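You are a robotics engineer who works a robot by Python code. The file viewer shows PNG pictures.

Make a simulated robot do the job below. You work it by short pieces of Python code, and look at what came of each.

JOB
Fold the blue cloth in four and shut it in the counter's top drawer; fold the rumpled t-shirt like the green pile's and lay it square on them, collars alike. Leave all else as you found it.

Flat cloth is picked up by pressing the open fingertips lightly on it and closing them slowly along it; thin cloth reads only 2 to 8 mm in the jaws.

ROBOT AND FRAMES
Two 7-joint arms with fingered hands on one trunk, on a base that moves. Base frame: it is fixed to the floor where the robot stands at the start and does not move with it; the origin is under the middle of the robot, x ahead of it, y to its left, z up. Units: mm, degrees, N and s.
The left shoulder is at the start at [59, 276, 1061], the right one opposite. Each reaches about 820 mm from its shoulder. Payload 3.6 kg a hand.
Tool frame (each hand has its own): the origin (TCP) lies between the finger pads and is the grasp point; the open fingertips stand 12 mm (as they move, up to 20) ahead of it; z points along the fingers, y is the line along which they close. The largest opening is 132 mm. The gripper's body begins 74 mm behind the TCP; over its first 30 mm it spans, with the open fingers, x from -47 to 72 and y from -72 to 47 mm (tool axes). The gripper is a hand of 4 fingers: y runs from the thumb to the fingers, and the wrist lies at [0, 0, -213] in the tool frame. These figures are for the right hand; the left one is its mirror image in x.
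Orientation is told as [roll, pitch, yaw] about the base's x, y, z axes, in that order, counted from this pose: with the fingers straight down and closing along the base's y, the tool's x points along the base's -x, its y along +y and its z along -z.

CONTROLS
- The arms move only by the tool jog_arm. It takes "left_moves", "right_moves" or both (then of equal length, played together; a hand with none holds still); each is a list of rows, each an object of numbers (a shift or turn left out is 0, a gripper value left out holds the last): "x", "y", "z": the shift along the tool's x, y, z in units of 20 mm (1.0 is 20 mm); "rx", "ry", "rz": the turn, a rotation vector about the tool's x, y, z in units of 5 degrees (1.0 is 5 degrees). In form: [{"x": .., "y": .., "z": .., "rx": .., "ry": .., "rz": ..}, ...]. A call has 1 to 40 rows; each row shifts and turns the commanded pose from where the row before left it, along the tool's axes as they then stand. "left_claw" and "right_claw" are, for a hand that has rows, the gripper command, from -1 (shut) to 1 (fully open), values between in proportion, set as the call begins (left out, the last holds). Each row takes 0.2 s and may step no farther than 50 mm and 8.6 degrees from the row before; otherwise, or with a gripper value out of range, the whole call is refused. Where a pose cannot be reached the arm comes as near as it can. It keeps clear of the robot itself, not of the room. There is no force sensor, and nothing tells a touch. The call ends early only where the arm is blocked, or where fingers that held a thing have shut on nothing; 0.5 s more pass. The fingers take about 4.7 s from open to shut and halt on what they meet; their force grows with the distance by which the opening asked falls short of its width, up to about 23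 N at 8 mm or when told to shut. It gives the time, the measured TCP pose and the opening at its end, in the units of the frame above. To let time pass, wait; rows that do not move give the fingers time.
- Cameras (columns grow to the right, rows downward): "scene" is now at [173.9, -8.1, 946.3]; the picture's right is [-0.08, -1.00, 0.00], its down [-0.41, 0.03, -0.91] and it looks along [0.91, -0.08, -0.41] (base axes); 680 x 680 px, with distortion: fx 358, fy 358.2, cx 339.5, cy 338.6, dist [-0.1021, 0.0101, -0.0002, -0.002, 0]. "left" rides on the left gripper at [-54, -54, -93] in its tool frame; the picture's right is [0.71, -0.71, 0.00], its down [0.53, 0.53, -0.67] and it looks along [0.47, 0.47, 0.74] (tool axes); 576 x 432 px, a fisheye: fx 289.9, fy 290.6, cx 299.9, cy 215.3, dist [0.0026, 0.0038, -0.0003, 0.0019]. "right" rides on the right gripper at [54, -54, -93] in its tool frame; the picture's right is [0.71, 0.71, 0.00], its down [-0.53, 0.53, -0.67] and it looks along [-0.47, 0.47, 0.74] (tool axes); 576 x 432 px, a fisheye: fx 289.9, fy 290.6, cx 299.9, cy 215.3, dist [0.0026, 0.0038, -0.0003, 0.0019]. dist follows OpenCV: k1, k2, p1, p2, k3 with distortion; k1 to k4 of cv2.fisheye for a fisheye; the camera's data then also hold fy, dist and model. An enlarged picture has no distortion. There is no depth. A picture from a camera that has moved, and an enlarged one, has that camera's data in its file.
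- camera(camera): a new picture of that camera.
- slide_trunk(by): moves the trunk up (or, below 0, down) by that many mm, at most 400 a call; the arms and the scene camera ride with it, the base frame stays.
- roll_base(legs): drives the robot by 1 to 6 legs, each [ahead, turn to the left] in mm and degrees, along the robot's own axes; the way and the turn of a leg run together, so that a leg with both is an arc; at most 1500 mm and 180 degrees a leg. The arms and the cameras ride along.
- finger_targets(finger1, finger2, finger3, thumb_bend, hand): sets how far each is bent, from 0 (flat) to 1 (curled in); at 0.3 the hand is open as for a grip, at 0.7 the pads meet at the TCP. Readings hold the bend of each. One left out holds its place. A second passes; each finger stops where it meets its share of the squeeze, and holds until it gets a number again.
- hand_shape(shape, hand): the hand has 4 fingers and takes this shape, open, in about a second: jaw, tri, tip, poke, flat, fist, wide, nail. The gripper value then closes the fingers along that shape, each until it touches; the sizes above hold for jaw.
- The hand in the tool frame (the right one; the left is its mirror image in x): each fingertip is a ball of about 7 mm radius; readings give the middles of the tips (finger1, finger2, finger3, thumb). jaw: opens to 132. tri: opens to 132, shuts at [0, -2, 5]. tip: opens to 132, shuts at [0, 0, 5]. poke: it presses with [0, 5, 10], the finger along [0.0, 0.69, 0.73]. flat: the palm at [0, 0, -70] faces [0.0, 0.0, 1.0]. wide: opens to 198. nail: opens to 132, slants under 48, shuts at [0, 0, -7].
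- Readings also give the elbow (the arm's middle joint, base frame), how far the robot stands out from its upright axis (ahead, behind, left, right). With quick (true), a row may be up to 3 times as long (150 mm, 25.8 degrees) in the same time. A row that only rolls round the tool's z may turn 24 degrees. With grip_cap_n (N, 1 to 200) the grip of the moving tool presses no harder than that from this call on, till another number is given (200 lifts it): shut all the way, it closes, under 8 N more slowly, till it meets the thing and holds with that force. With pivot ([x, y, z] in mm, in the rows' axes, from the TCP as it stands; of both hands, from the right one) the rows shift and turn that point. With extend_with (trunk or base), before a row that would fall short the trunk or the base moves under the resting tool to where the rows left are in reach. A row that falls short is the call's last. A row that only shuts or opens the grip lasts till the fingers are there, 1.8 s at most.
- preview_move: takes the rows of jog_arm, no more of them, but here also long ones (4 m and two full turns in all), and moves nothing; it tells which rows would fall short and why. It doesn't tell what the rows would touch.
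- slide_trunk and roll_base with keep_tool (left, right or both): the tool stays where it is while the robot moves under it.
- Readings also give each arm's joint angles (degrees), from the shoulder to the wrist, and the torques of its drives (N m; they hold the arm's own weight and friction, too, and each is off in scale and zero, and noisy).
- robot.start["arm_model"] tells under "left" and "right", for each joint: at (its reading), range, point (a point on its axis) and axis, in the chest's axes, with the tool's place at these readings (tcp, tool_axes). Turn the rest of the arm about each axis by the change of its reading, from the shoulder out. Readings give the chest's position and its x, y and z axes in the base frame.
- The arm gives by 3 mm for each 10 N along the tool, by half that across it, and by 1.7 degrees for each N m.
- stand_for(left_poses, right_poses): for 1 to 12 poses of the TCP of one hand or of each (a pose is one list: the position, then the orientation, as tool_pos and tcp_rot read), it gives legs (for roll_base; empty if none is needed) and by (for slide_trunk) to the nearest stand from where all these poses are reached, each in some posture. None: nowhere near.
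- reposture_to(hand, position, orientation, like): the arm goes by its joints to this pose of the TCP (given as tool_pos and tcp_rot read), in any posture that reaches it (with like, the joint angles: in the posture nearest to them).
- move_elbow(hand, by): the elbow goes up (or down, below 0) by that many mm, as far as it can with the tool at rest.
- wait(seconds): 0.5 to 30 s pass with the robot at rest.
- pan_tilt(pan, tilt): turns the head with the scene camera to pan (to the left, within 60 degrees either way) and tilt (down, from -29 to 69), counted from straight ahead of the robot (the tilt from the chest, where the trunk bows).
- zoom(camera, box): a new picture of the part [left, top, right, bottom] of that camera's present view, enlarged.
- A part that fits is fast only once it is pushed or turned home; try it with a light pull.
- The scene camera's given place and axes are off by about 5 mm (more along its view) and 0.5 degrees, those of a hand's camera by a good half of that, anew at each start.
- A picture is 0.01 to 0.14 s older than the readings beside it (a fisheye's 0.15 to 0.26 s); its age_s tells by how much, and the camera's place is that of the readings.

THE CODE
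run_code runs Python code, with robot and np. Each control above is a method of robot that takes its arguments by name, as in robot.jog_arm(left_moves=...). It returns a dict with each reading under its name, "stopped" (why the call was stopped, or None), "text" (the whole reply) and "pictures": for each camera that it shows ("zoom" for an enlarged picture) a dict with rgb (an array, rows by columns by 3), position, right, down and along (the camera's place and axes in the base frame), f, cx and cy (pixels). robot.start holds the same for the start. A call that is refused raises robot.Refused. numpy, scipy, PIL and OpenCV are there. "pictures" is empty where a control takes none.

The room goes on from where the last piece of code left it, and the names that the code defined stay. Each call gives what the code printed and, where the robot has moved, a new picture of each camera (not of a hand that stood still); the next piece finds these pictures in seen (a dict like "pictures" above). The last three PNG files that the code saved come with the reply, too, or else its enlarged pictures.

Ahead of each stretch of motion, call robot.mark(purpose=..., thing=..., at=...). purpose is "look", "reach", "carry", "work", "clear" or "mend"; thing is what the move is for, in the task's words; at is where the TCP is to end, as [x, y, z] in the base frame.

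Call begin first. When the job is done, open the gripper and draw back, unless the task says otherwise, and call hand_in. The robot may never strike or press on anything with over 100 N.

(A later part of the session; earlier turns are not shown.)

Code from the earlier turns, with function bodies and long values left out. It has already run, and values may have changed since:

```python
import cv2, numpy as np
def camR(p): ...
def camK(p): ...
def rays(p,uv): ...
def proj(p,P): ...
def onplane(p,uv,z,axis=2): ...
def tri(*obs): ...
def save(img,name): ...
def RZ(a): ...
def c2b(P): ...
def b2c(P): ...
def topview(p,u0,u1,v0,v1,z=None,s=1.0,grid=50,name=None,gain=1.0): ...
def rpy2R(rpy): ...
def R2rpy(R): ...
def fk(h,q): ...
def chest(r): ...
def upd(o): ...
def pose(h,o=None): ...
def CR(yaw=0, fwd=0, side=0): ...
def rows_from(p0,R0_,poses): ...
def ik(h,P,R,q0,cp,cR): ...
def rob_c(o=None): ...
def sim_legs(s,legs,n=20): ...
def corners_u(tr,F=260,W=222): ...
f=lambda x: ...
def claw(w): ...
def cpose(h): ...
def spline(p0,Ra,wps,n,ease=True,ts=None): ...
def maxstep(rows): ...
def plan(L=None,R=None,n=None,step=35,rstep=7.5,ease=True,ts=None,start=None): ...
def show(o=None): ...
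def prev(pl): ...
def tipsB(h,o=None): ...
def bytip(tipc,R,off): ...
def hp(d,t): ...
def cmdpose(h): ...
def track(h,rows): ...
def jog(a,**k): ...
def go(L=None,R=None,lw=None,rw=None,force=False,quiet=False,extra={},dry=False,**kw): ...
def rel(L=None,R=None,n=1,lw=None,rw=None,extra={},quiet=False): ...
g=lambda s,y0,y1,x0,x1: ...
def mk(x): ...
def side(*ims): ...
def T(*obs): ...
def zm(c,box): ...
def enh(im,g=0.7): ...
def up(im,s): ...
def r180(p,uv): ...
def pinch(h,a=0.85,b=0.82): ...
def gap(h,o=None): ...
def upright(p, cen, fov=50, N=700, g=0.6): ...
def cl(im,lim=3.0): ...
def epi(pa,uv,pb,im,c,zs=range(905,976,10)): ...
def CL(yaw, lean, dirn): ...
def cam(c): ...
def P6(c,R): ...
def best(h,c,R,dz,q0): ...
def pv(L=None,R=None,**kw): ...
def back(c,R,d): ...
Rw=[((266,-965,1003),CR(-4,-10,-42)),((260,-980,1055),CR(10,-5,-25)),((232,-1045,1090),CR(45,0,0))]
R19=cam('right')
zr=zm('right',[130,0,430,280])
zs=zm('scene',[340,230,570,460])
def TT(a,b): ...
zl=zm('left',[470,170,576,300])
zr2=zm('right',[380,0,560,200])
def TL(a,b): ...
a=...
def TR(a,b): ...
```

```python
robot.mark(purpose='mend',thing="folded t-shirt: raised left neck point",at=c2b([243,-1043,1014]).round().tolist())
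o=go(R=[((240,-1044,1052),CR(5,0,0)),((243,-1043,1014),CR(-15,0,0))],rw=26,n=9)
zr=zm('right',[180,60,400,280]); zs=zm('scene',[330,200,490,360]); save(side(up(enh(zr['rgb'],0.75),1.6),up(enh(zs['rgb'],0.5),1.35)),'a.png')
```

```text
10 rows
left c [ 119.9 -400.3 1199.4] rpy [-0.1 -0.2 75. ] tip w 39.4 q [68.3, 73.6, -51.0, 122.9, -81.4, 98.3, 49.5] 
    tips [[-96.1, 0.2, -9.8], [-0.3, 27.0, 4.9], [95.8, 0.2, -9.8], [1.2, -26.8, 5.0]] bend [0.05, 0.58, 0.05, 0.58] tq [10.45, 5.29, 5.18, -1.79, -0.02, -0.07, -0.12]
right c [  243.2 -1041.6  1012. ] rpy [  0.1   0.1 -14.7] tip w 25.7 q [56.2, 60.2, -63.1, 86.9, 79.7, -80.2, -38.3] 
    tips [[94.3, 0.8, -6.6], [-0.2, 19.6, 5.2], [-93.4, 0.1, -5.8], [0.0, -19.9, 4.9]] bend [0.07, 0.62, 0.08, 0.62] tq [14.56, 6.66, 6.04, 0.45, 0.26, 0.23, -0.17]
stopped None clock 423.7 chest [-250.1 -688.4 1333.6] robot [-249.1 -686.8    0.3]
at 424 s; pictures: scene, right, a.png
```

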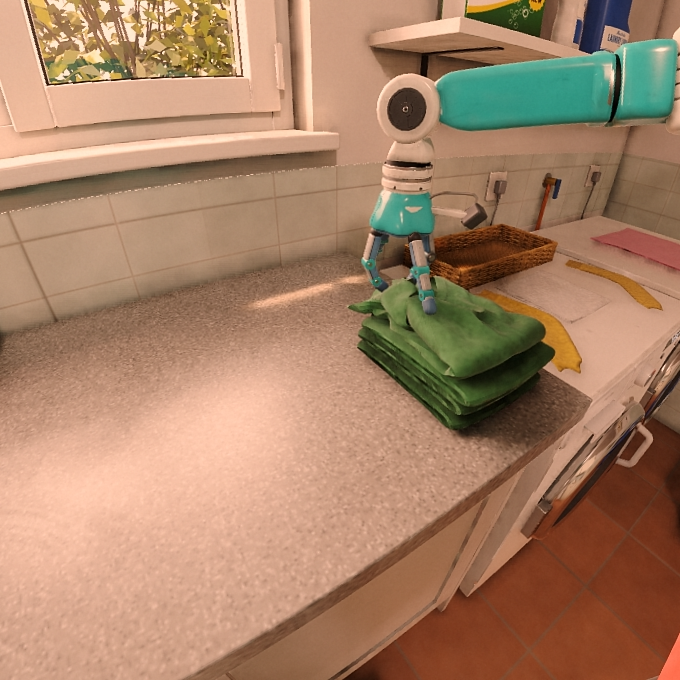

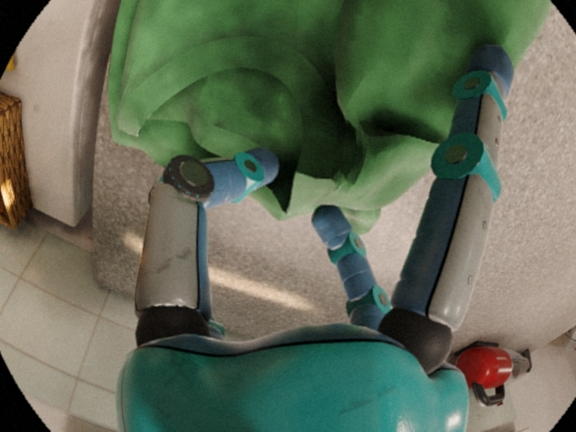

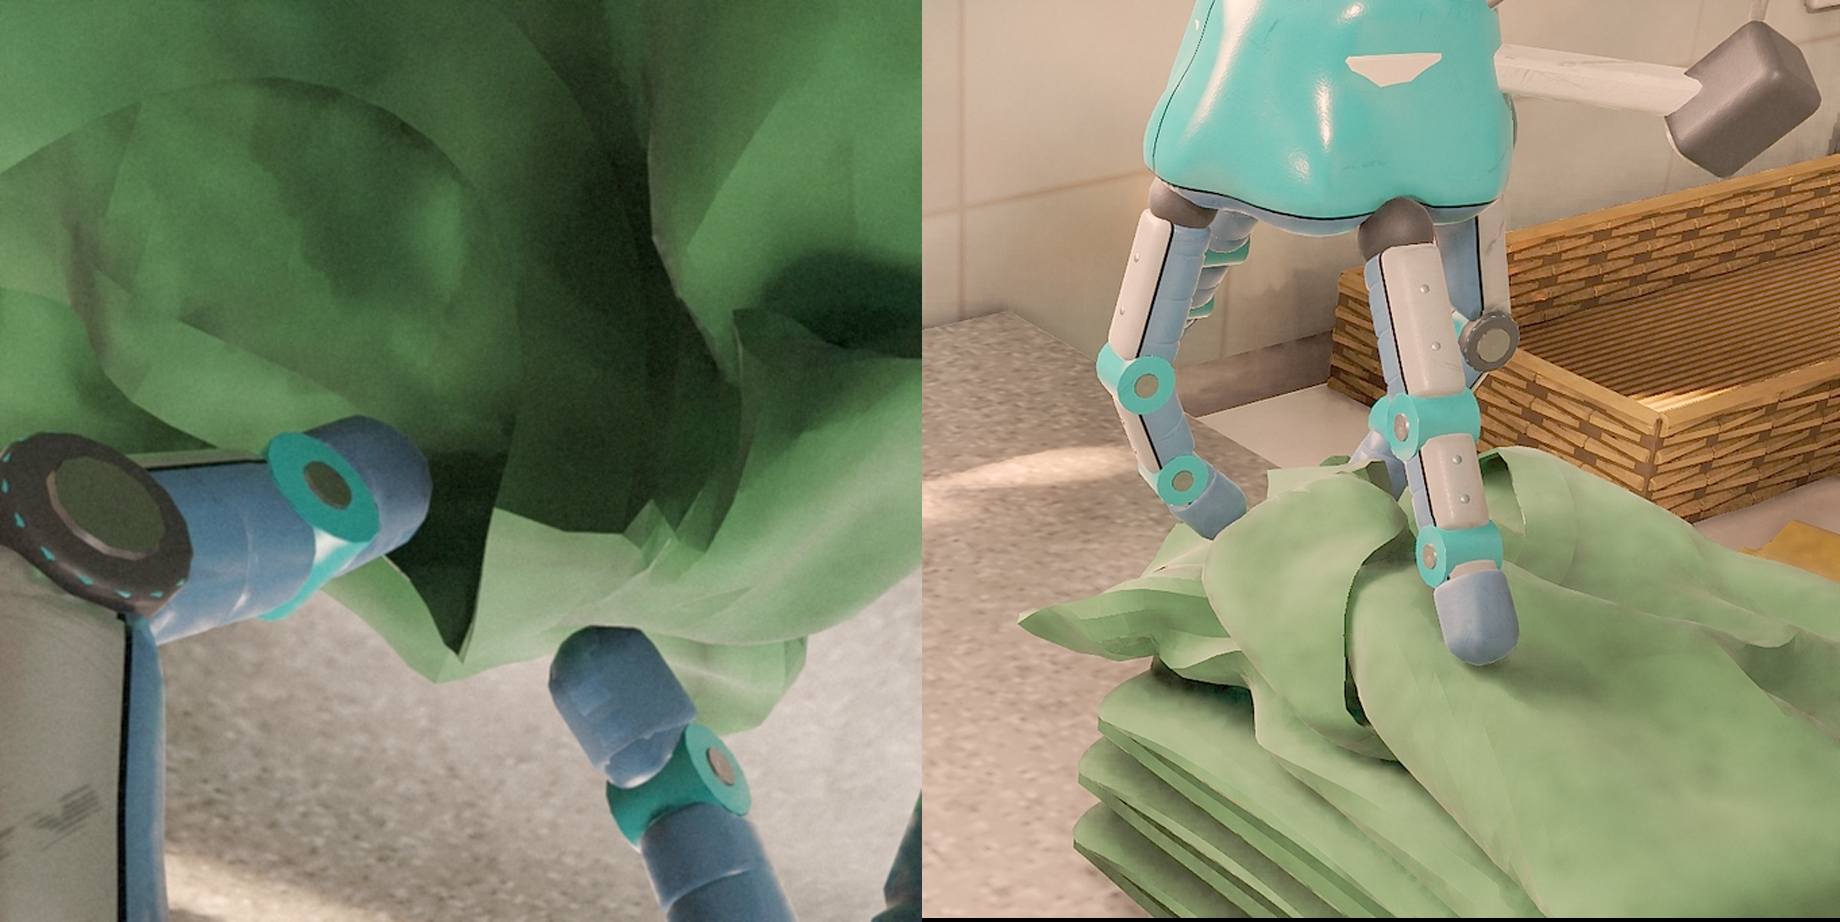

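```python
rel(R=[1,0,0],n=4,rw=8,quiet=True)
pinch('right'); print(gap('right'))
if gap('right')[0]>10:
    o=go(R=[((251,-1033,1013),CR(-19,-2,7)),((259,-1021,1003),CR(-22,-4,16))],n=7)
    print(gap('right'))
zr=zm('right',[90,0,490,300]); zs=zm('scene',[330,210,570,450]); save(side(up(enh(zr['rgb'],0.75),1.6),up(enh(zs['rgb'],0.5),1.35)),'a.png')
```

```text
(12.0, [0.2, 1.3, 2.6])
7 rows
left c [ 120.  -400.2 1199.4] rpy [-0.1 -0.2 75. ] tip w 39.4 q [68.3, 73.6, -51.0, 122.9, -81.4, 98.3, 49.5] 
    tips [[-96.1, 0.2, -9.8], [-0.3, 27.0, 4.9], [95.8, 0.2, -9.8], [1.2, -26.8, 5.0]] bend [0.05, 0.58, 0.05, 0.58] tq [10.77, 5.19, 5.34, -1.21, -0.1, -0.11, -0.07]
right c [  258.7 -1019.7  1000.9] rpy [ 13.8   9.5 -20.6] fingers w 80.5 q [53.0, 55.6, -56.9, 73.3, 93.0, -78.1, -45.6] 
    tips [[94.5, 0.0, -9.1], [0.0, 7.3, 2.4], [-98.0, -0.3, -10.9], [0.4, -4.7, 2.7]] bend [0.08, 0.71, 0.02, 0.68] tq [14.86, 6.24, 6.46, 0.82, 0.55, 0.31, -0.12]
stopped None clock 429.8 chest [-250.1 -688.3 1333.6] robot [-249.1 -686.8    0.3]
(12.0, [0.2, 1.3, 2.6])
at 430 s; pictures: scene, right, a.png
```

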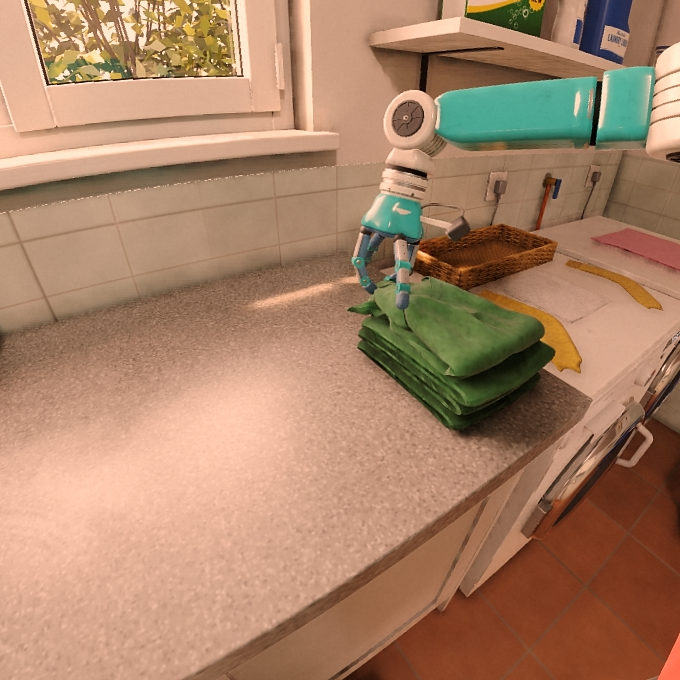

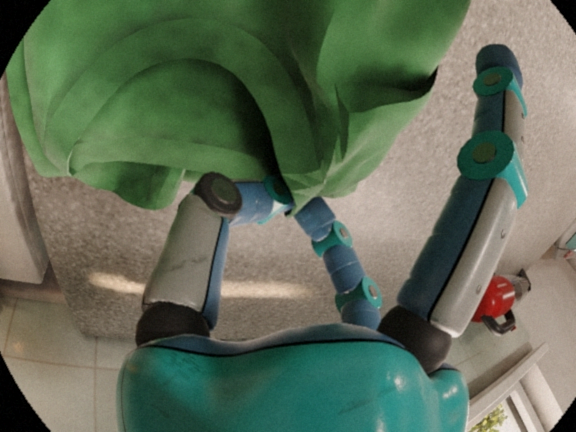

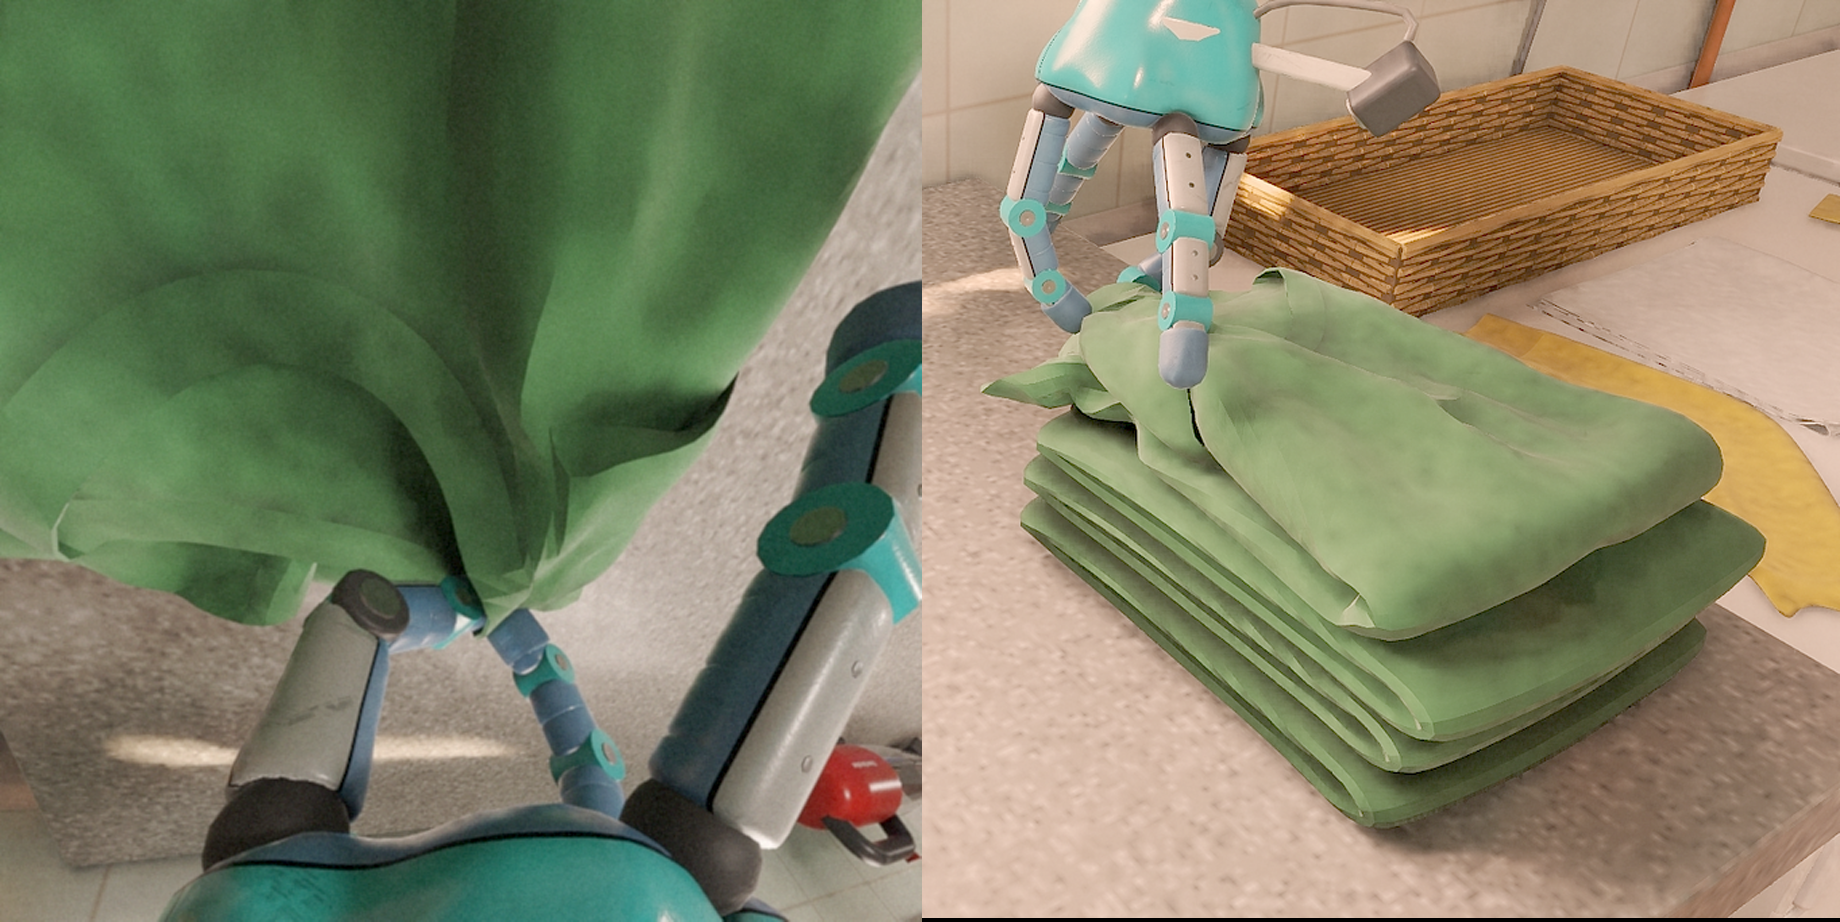

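```python
robot.mark(purpose='clear',thing="folded t-shirt: let go of the collar",at=c2b([170,-1085,1130]).round().tolist())
rel(R=[1,-2,0],n=3,rw=26,quiet=True)
o=go(R=[((266,-1028,1022),CR(-20,-4,12)),((245,-1050,1075),CR(5,0,4)),((175,-1095,1135),CR(45,0,0))],rw=70,n=12)
R20=cam('right')
zs=zm('scene',[335,230,565,460]); save(up(enh(zs['rgb'],0.5),1.7),'a.png')
a=topview(R20,30,330,-1200,-940,z=995,s=3,grid=25,gain=1.3)
zl=zm('left',[470,170,576,300]); save(side(a,up(enh(zl['rgb'],0.8),1.56)),'c.png')
```

```text
12 rows
left c [ 119.8 -400.3 1199.5] rpy [-0.1 -0.2 75. ] tip w 39.4 q [68.3, 73.6, -51.0, 122.9, -81.4, 98.3, 49.5] 
    tips [[-96.1, 0.2, -9.8], [-0.3, 27.0, 4.9], [95.8, 0.2, -9.8], [1.2, -26.8, 5.0]] bend [0.05, 0.58, 0.05, 0.58] tq [10.54, 5.03, 5.18, -1.5, -0.05, -0.12, -0.1]
right c [  174.6 -1094.5  1132.2] rpy [ 0.3 -0.2 45.2] tip w 69.1 q [57.1, 81.7, -54.8, 106.2, 92.3, -87.8, -97.7] 
    tips [[94.9, -0.2, -8.2], [0.0, 41.2, 5.8], [-95.6, 0.0, -9.6], [0.7, -40.9, 4.8]] bend [0.06, 0.49, 0.06, 0.49] tq [12.23, 6.33, 5.79, -0.61, 0.22, 0.16, -0.11]
stopped None clock 434.1 chest [-250.3 -688.5 1333.5] robot [-249.  -686.8    0.3]
at 434 s; pictures: scene, right, a.png, c.png
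```

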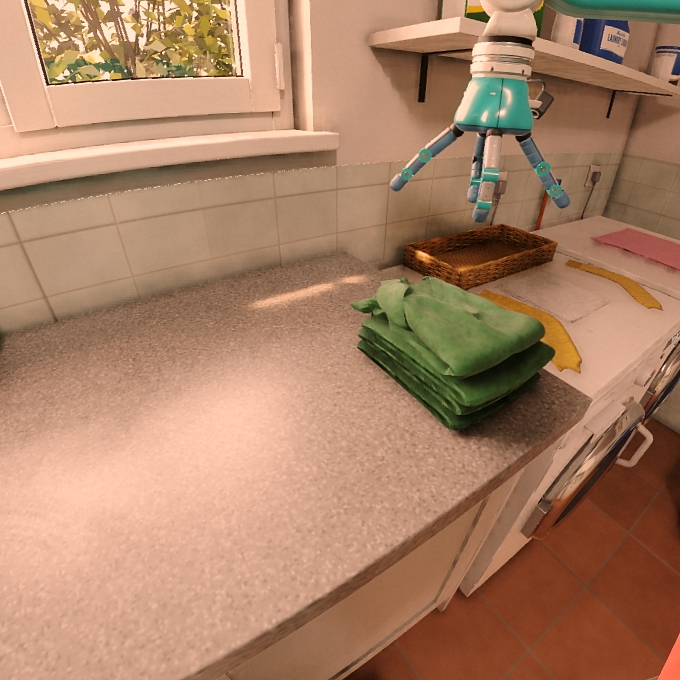

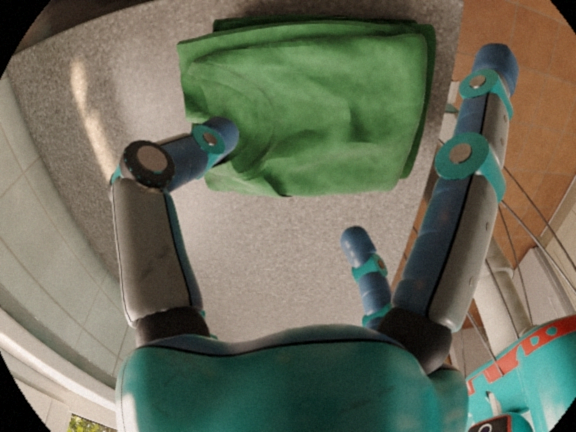

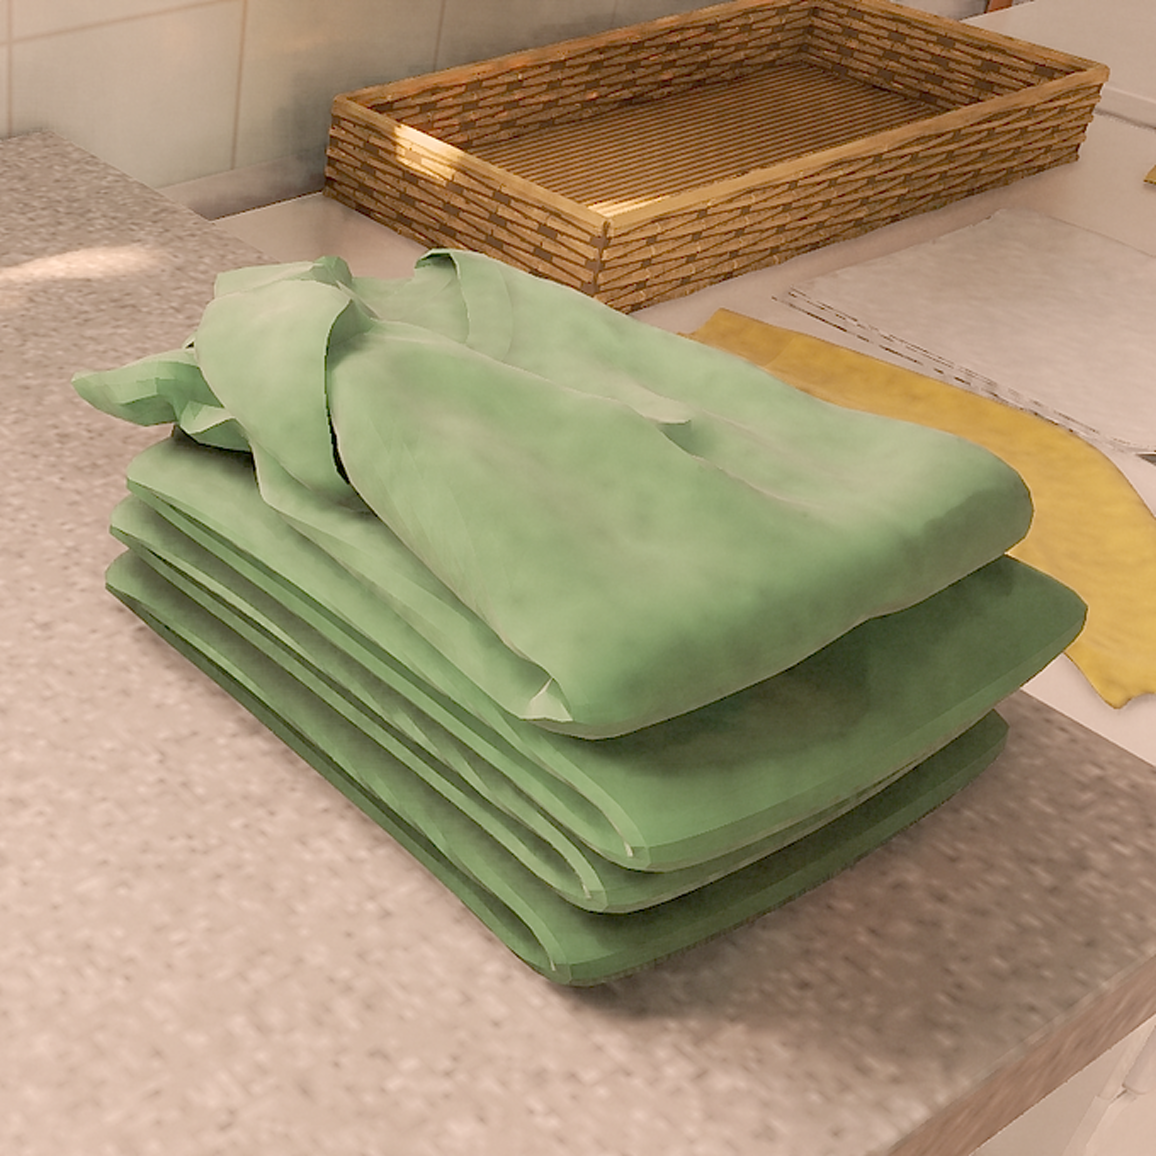

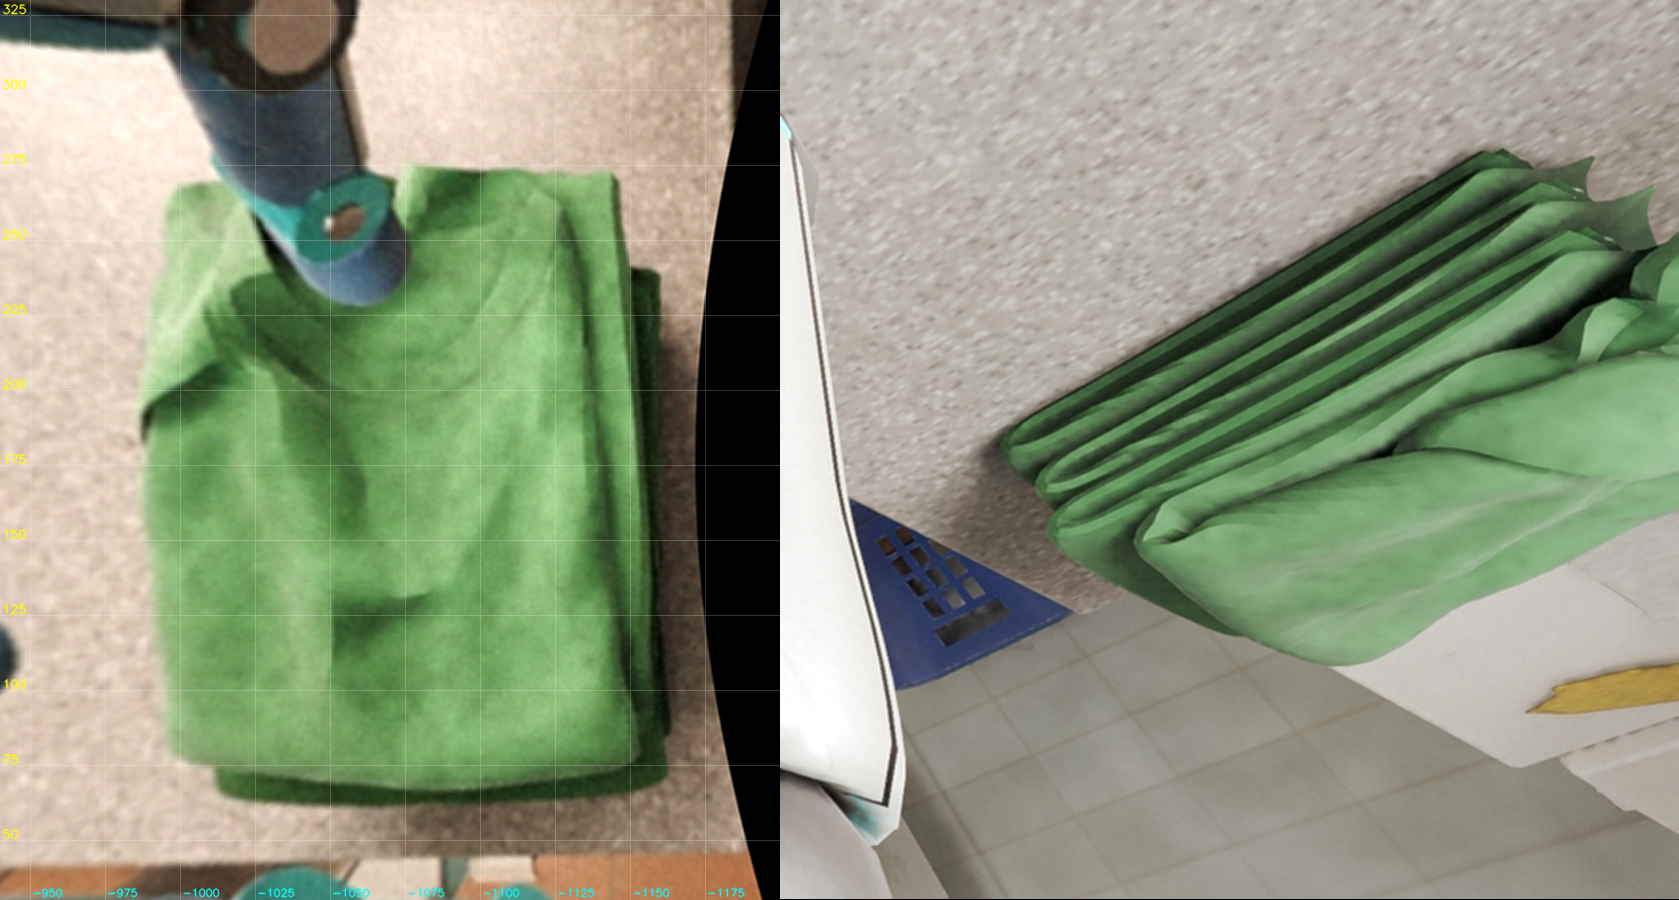

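```python
zrr=zm('right',[165,0,445,210]); zss=zm('scene',[345,255,560,400])
from scipy.ndimage import gaussian_filter as gf
def hp(p,z):
    im=topview(p,50,290,-1175,-965,z=z,s=1.5,grid=0).astype(float)[...,1]
    l=np.log(im+5); return gf(l,1.0)-gf(l,5)
zs_=np.arange(965,1036,2); sc=[]
for z in zs_:
    a=hp(zrr,z); b=hp(zss,z); a=np.clip(a,-.03,.03); b=np.clip(b,-.03,.03)
    sc.append(gf(a*b,12)/np.sqrt(gf(a*a,12)*gf(b*b,12)+1e-12))
sc=np.array(sc); H=zs_[sc.argmax(0)]; C=sc.max(0)
print('v   ',[v for v in range(-1000,-1151,-20)])
for u in range(270,69,-20):
    print(u,[(int(H[int((290-u)*1.5),int((-965-v)*1.5)]) if C[int((290-u)*1.5),int((-965-v)*1.5)]>0.4 else 0) for v in range(-1000,-1151,-20)])
save(up(enh(zrr['rgb'],0.75),1.9),'a.png')
```

```text
v    [-1000, -1020, -1040, -1060, -1080, -1100, -1120, -1140]
270 [0, 0, 0, 0, 0, 0, 0, 0]
250 [0, 0, 0, 991, 0, 0, 0, 989]
230 [0, 0, 0, 0, 0, 991, 997, 989]
210 [0, 0, 0, 0, 0, 0, 0, 0]
190 [0, 971, 0, 0, 0, 0, 997, 997]
170 [0, 0, 0, 0, 0, 0, 0, 0]
150 [0, 0, 0, 0, 0, 0, 0, 999]
130 [0, 0, 0, 1035, 1035, 0, 0, 0]
110 [0, 0, 0, 0, 0, 0, 0, 999]
90 [0, 0, 0, 1007, 1007, 1009, 1005, 0]
70 [0, 0, 989, 1005, 1005, 989, 0, 0]
at 434 s; pictures: a.png
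```

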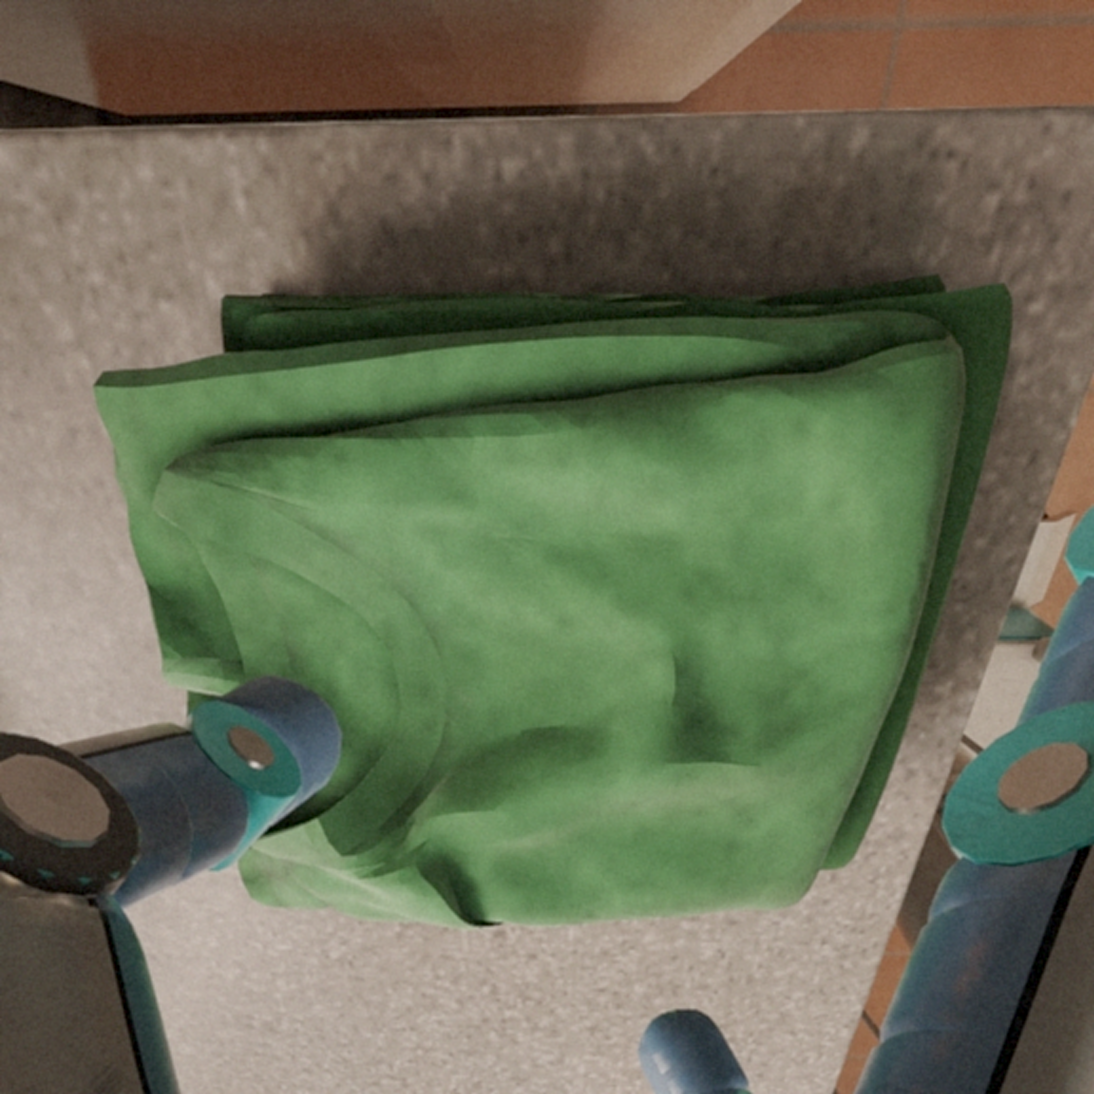

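```python
def TT(a,b): return T((zs,(a[0]/1.7,a[1]/1.7)),(zrr,(b[0]/1.9,b[1]/1.9)))
for n,a,b in [('band',(338,257),(322,820)),('N1',(217,275),(268,833)),('pocket top',(352,300),(420,868)),('pocket',(348,482),(490,924)),('N2',(415,268),(155,510)),('hem L',(73,378),(245,880)),('dent',(690,420),(672,660)),('spine R',(1030,505),(958,345))]:
    print(n,TT(a,b))
```

```text
band (array([  231., -1046.,  1024.]), [1.5, 1.5])
N1 (array([  257., -1028.,  1009.]), [6.3, 6.3])
pocket top (array([  205., -1030.,  1025.]), [2.3, 2.3])
pocket (array([ 178., -997., 1000.]), [8.2, 8.2])
N2 (array([  269., -1116.,   989.]), [1.3, 1.3])
hem L (array([ 278., -990.,  977.]), [3.8, 3.8])
dent (array([  135., -1085.,  1007.]), [1.2, 1.2])
spine R (array([   77., -1151.,   991.]), [1.4, 1.4])
at 434 s; pictures: none, as the robot has not moved
```

```python
robot.mark(purpose='work',thing="folded t-shirt: press the puffed shoulder flat",at=c2b([213,-1033,999]).round().tolist())
o=go(R=[((203,-1050,1085),CR(68,0,0)),((213,-1033,1040),CR(80,0,0)),((213,-1032,999),CR(80,0,0))],rw=22,n=12)
zs=zm('scene',[335,230,565,460]); save(up(enh(zs['rgb'],0.5),1.5),'a.png')
```

```text
12 rows
left c [ 119.7 -400.2 1199.5] rpy [-0.1 -0.2 75. ] tip w 39.4 q [68.3, 73.6, -51.0, 122.9, -81.4, 98.3, 49.5] 
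    tips [[-96.1, 0.2, -9.8], [-0.3, 27.0, 4.9], [95.8, 0.2, -9.8], [1.2, -26.8, 5.0]] bend [0.05, 0.58, 0.05, 0.58] tq [9.99, 5.01, 5.02, -1.53, -0.08, -0.11, -0.06]
right c [  212.5 -1030.9   997.6] rpy [ 0.2 -0.4 80.1] tip w 22.0 q [52.6, 62.2, -62.9, 94.6, 77.5, -78.9, -127.9] 
    tips [[93.5, 0.2, -6.2], [-0.2, 17.0, 4.7], [-93.2, 0.5, -5.8], [0.5, -18.2, 5.0]] bend [0.08, 0.64, 0.08, 0.64] tq [13.14, 6.67, 5.88, 0.59, 0.17, 0.23, -0.03]
stopped None clock 437.0 chest [-250.4 -688.4 1333.5] robot [-249.1 -686.8    0.3]
at 437 s; pictures: scene, right, a.png
```

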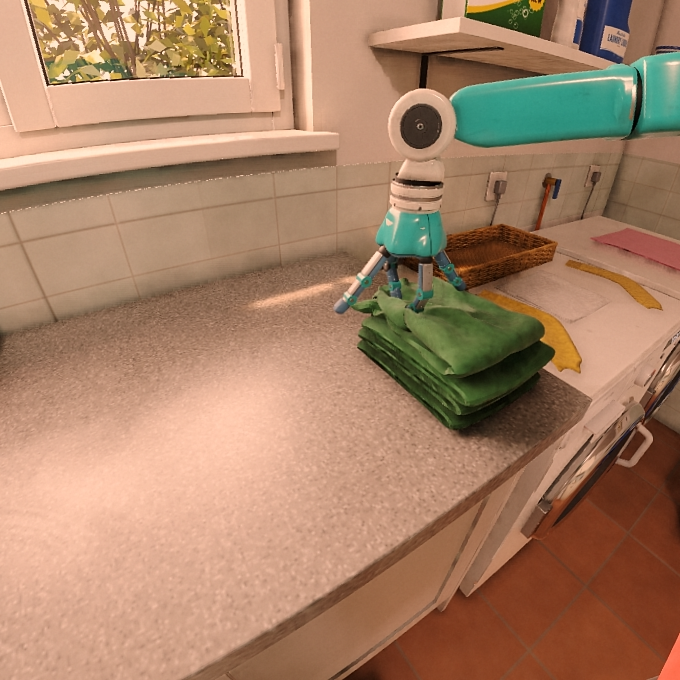

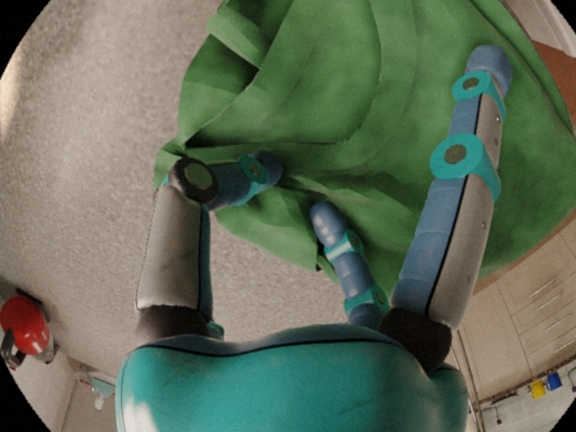

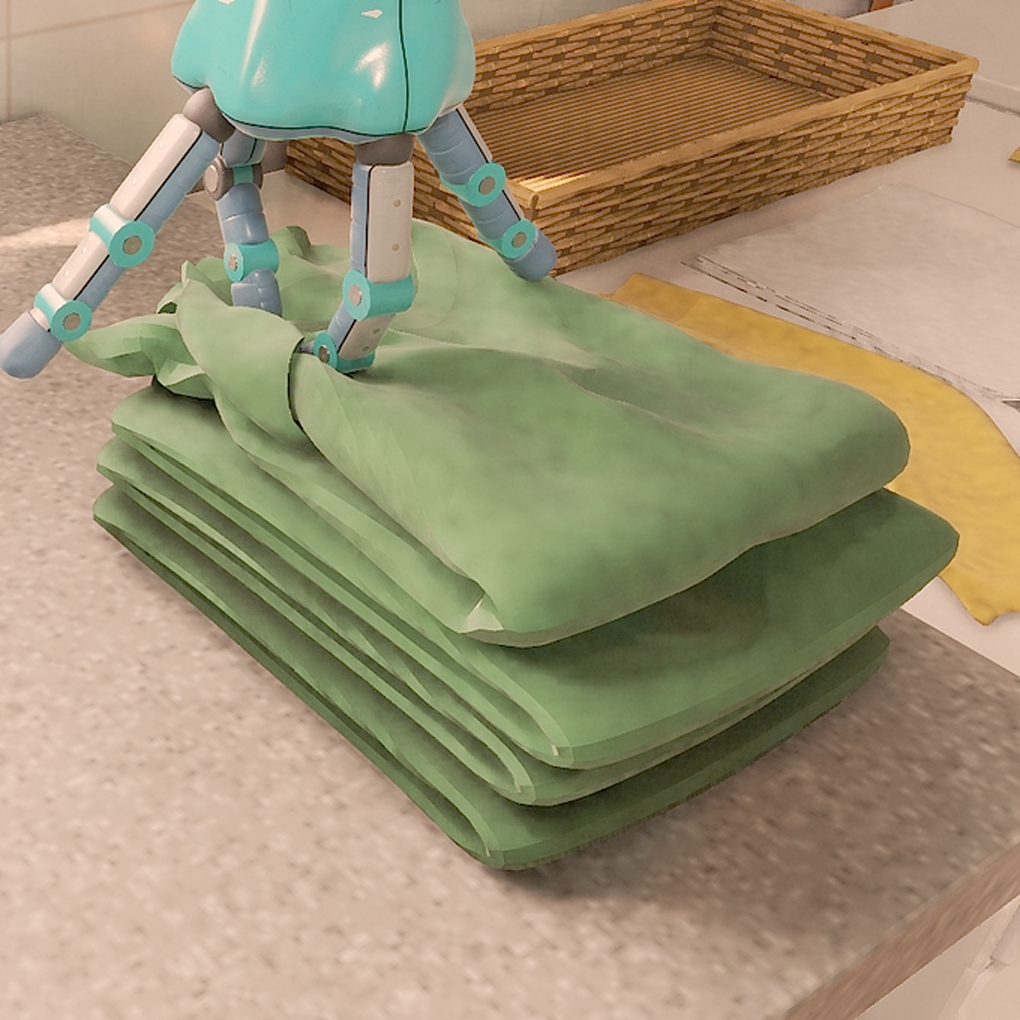

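```python
robot.mark(purpose='clear',thing="folded t-shirt on the pile",at=c2b([165,-1090,1150]).round().tolist())
o=go(R=[((212,-1032,1045),CR(80,0,0))],n=4,quiet=True)
o=go(R=[((195,-1055,1105),CR(68,0,0)),((165,-1090,1150),CR(55,0,0))],rw=120,n=9)
R21=cam('right')
zs=zm('scene',[335,230,565,460]); save(up(enh(zs['rgb'],0.5),1.7),'a.png')
zrr=zm('right',[150,0,450,230]); save(up(enh(zrr['rgb'],0.75),1.9),'b.png')
a=topview(R21,30,330,-1200,-940,z=995,s=3,grid=25,gain=1.3)
zl=zm('left',[470,170,576,300]); save(side(a,up(enh(zl['rgb'],0.8),1.56)),'c.png')
```

```text
9 rows
left c [ 119.7 -400.3 1199.5] rpy [-0.1 -0.2 75. ] tip w 39.4 q [68.4, 73.6, -51.0, 122.9, -81.3, 98.3, 49.5] 
    tips [[-96.1, 0.2, -9.8], [-0.3, 27.0, 4.9], [95.8, 0.2, -9.8], [1.2, -26.8, 5.0]] bend [0.05, 0.58, 0.05, 0.58] tq [10.41, 5.18, 5.07, -1.21, -0.06, -0.1, -0.12]
right c [  164.  -1089.6  1147.7] rpy [ 0.3 -0.2 55.1] tip w 118.1 q [57.9, 83.5, -53.7, 109.0, 94.1, -89.1, -105.9] 
    tips [[95.9, 0.0, -9.1], [-0.2, 66.2, 4.4], [-93.4, 0.0, -6.8], [0.2, -66.8, 5.7]] bend [0.05, 0.34, 0.08, 0.35] tq [11.32, 6.95, 6.24, -0.69, 0.35, 0.16, -0.2]
stopped None clock 440.6 chest [-250.4 -688.5 1333.1] robot [-249.  -686.8    0.3]
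at 441 s; pictures: scene, right, a.png, b.png, c.png
```

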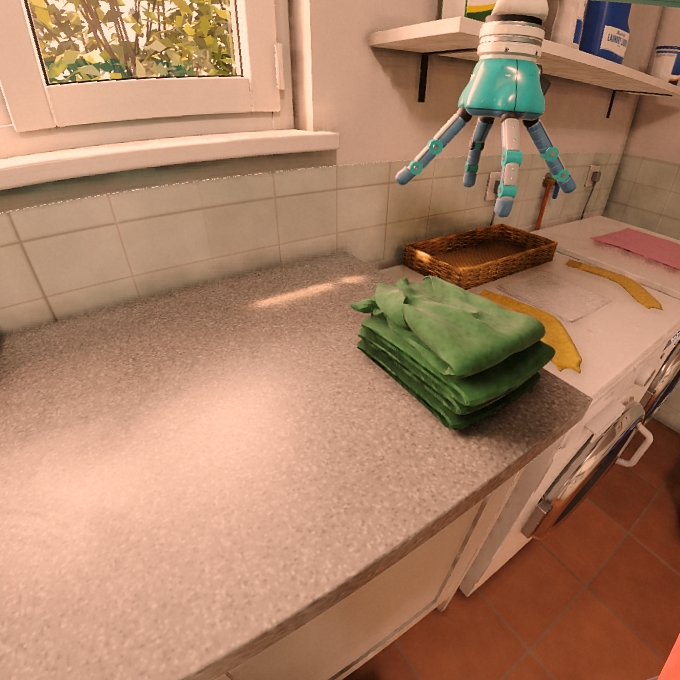

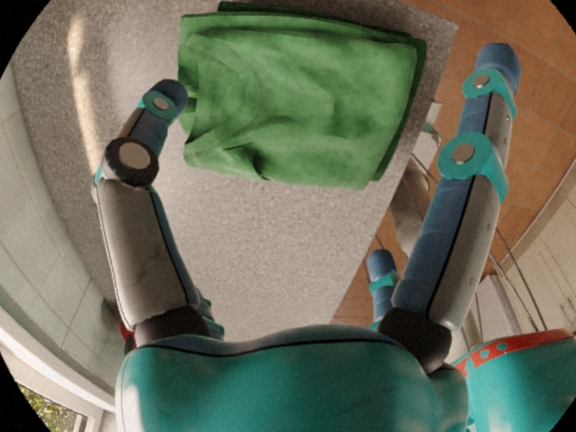

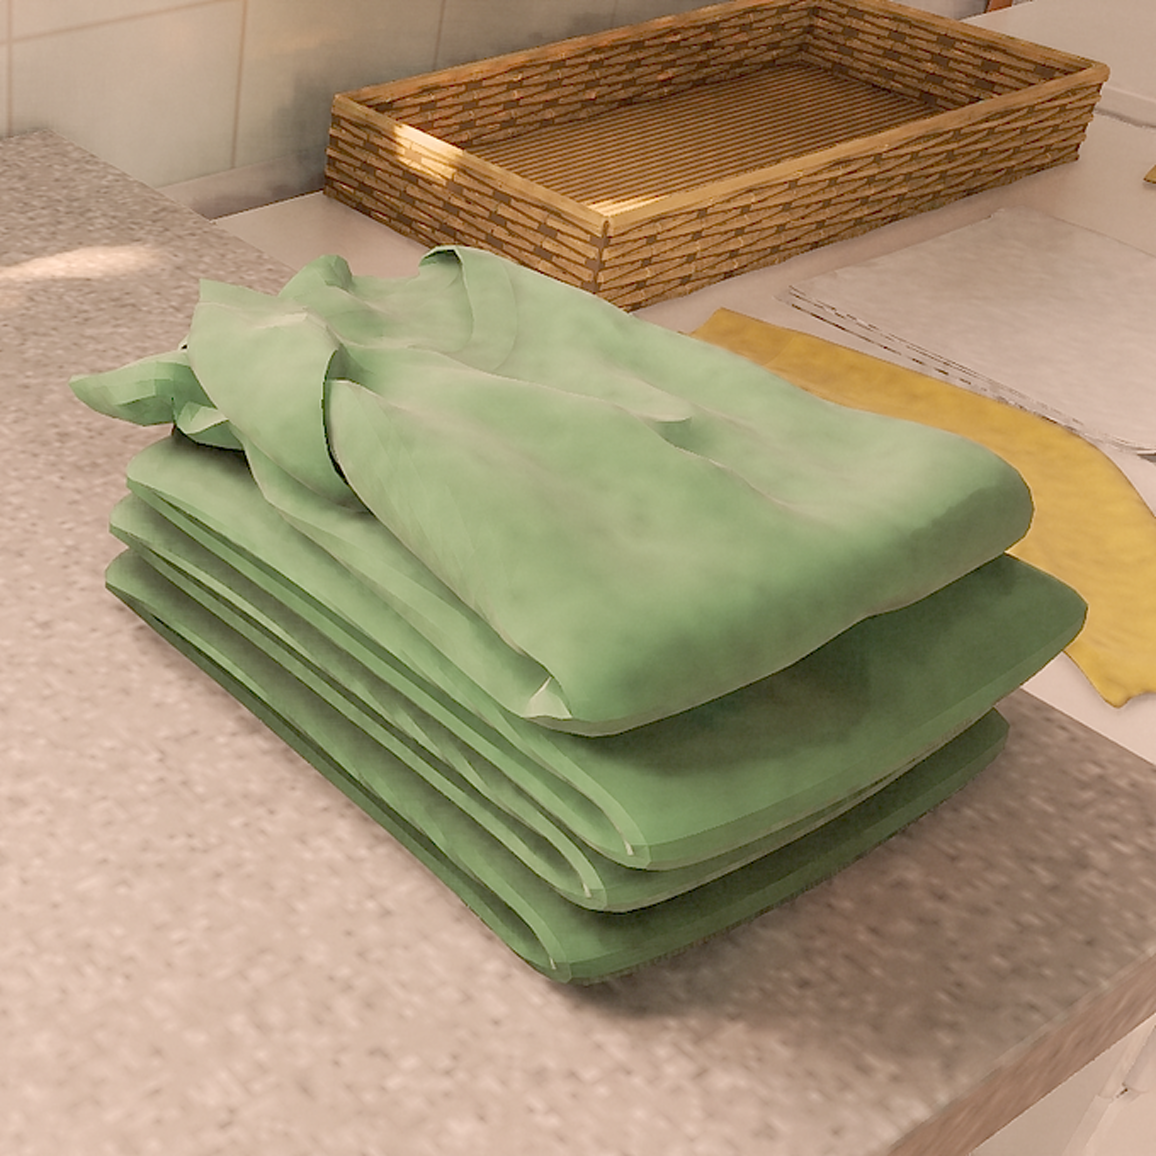

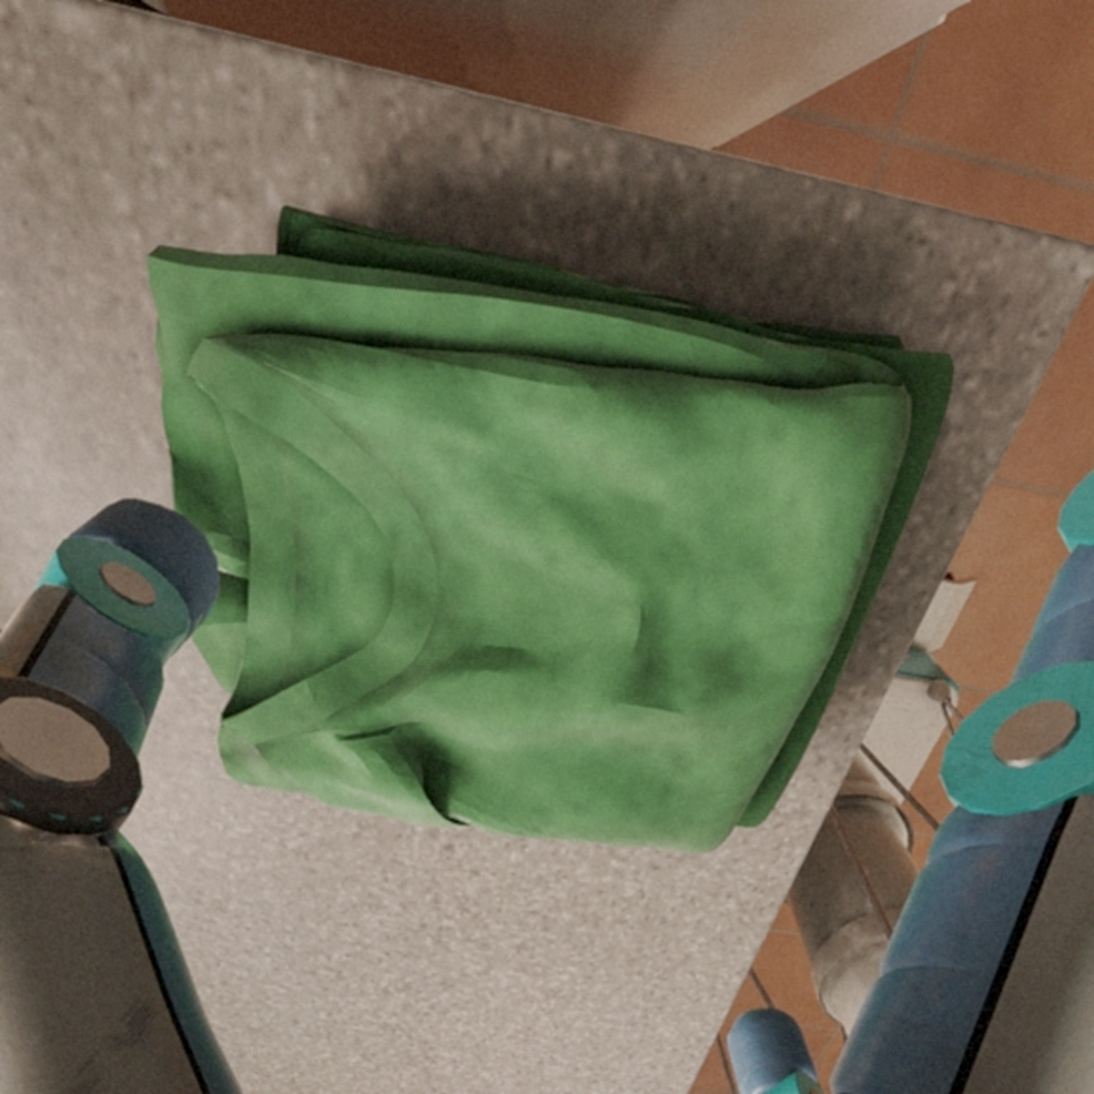

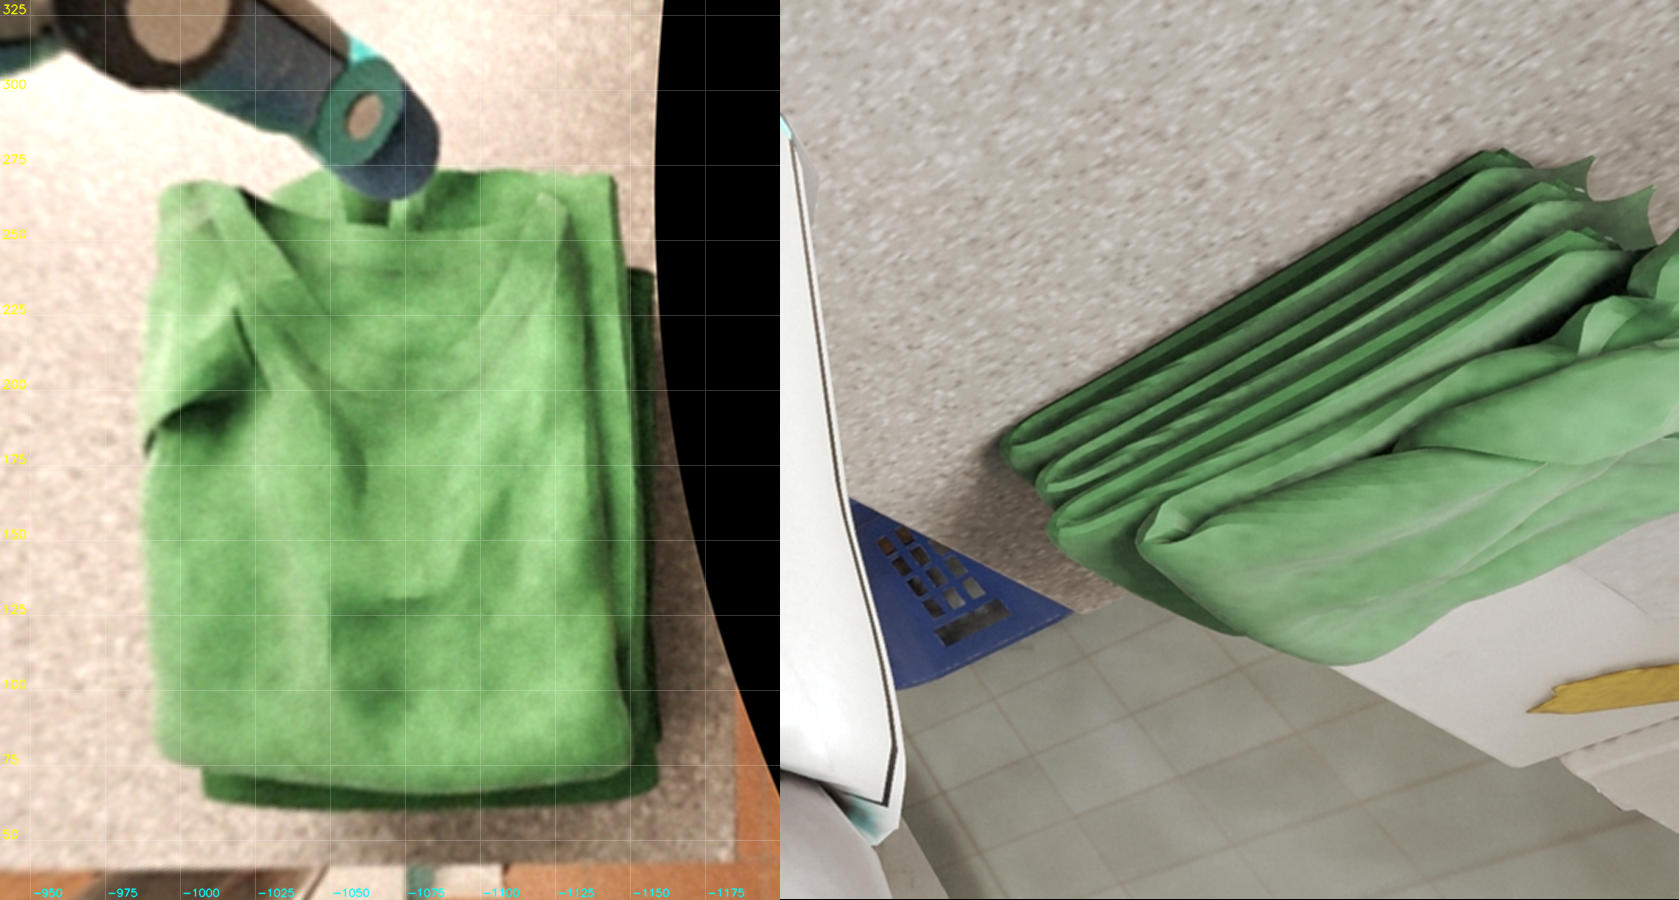

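```python
from PIL import Image
for n in ('scene','right','left'):
    r = robot.camera(camera=n)
    Image.fromarray(r['pictures'][n]['rgb']).save(f'/tmp/end_{n}.png')
print(r['text'])
```

```text
taken
at 441 s; pictures: end_scene.png, end_right.png, end_left.png
```

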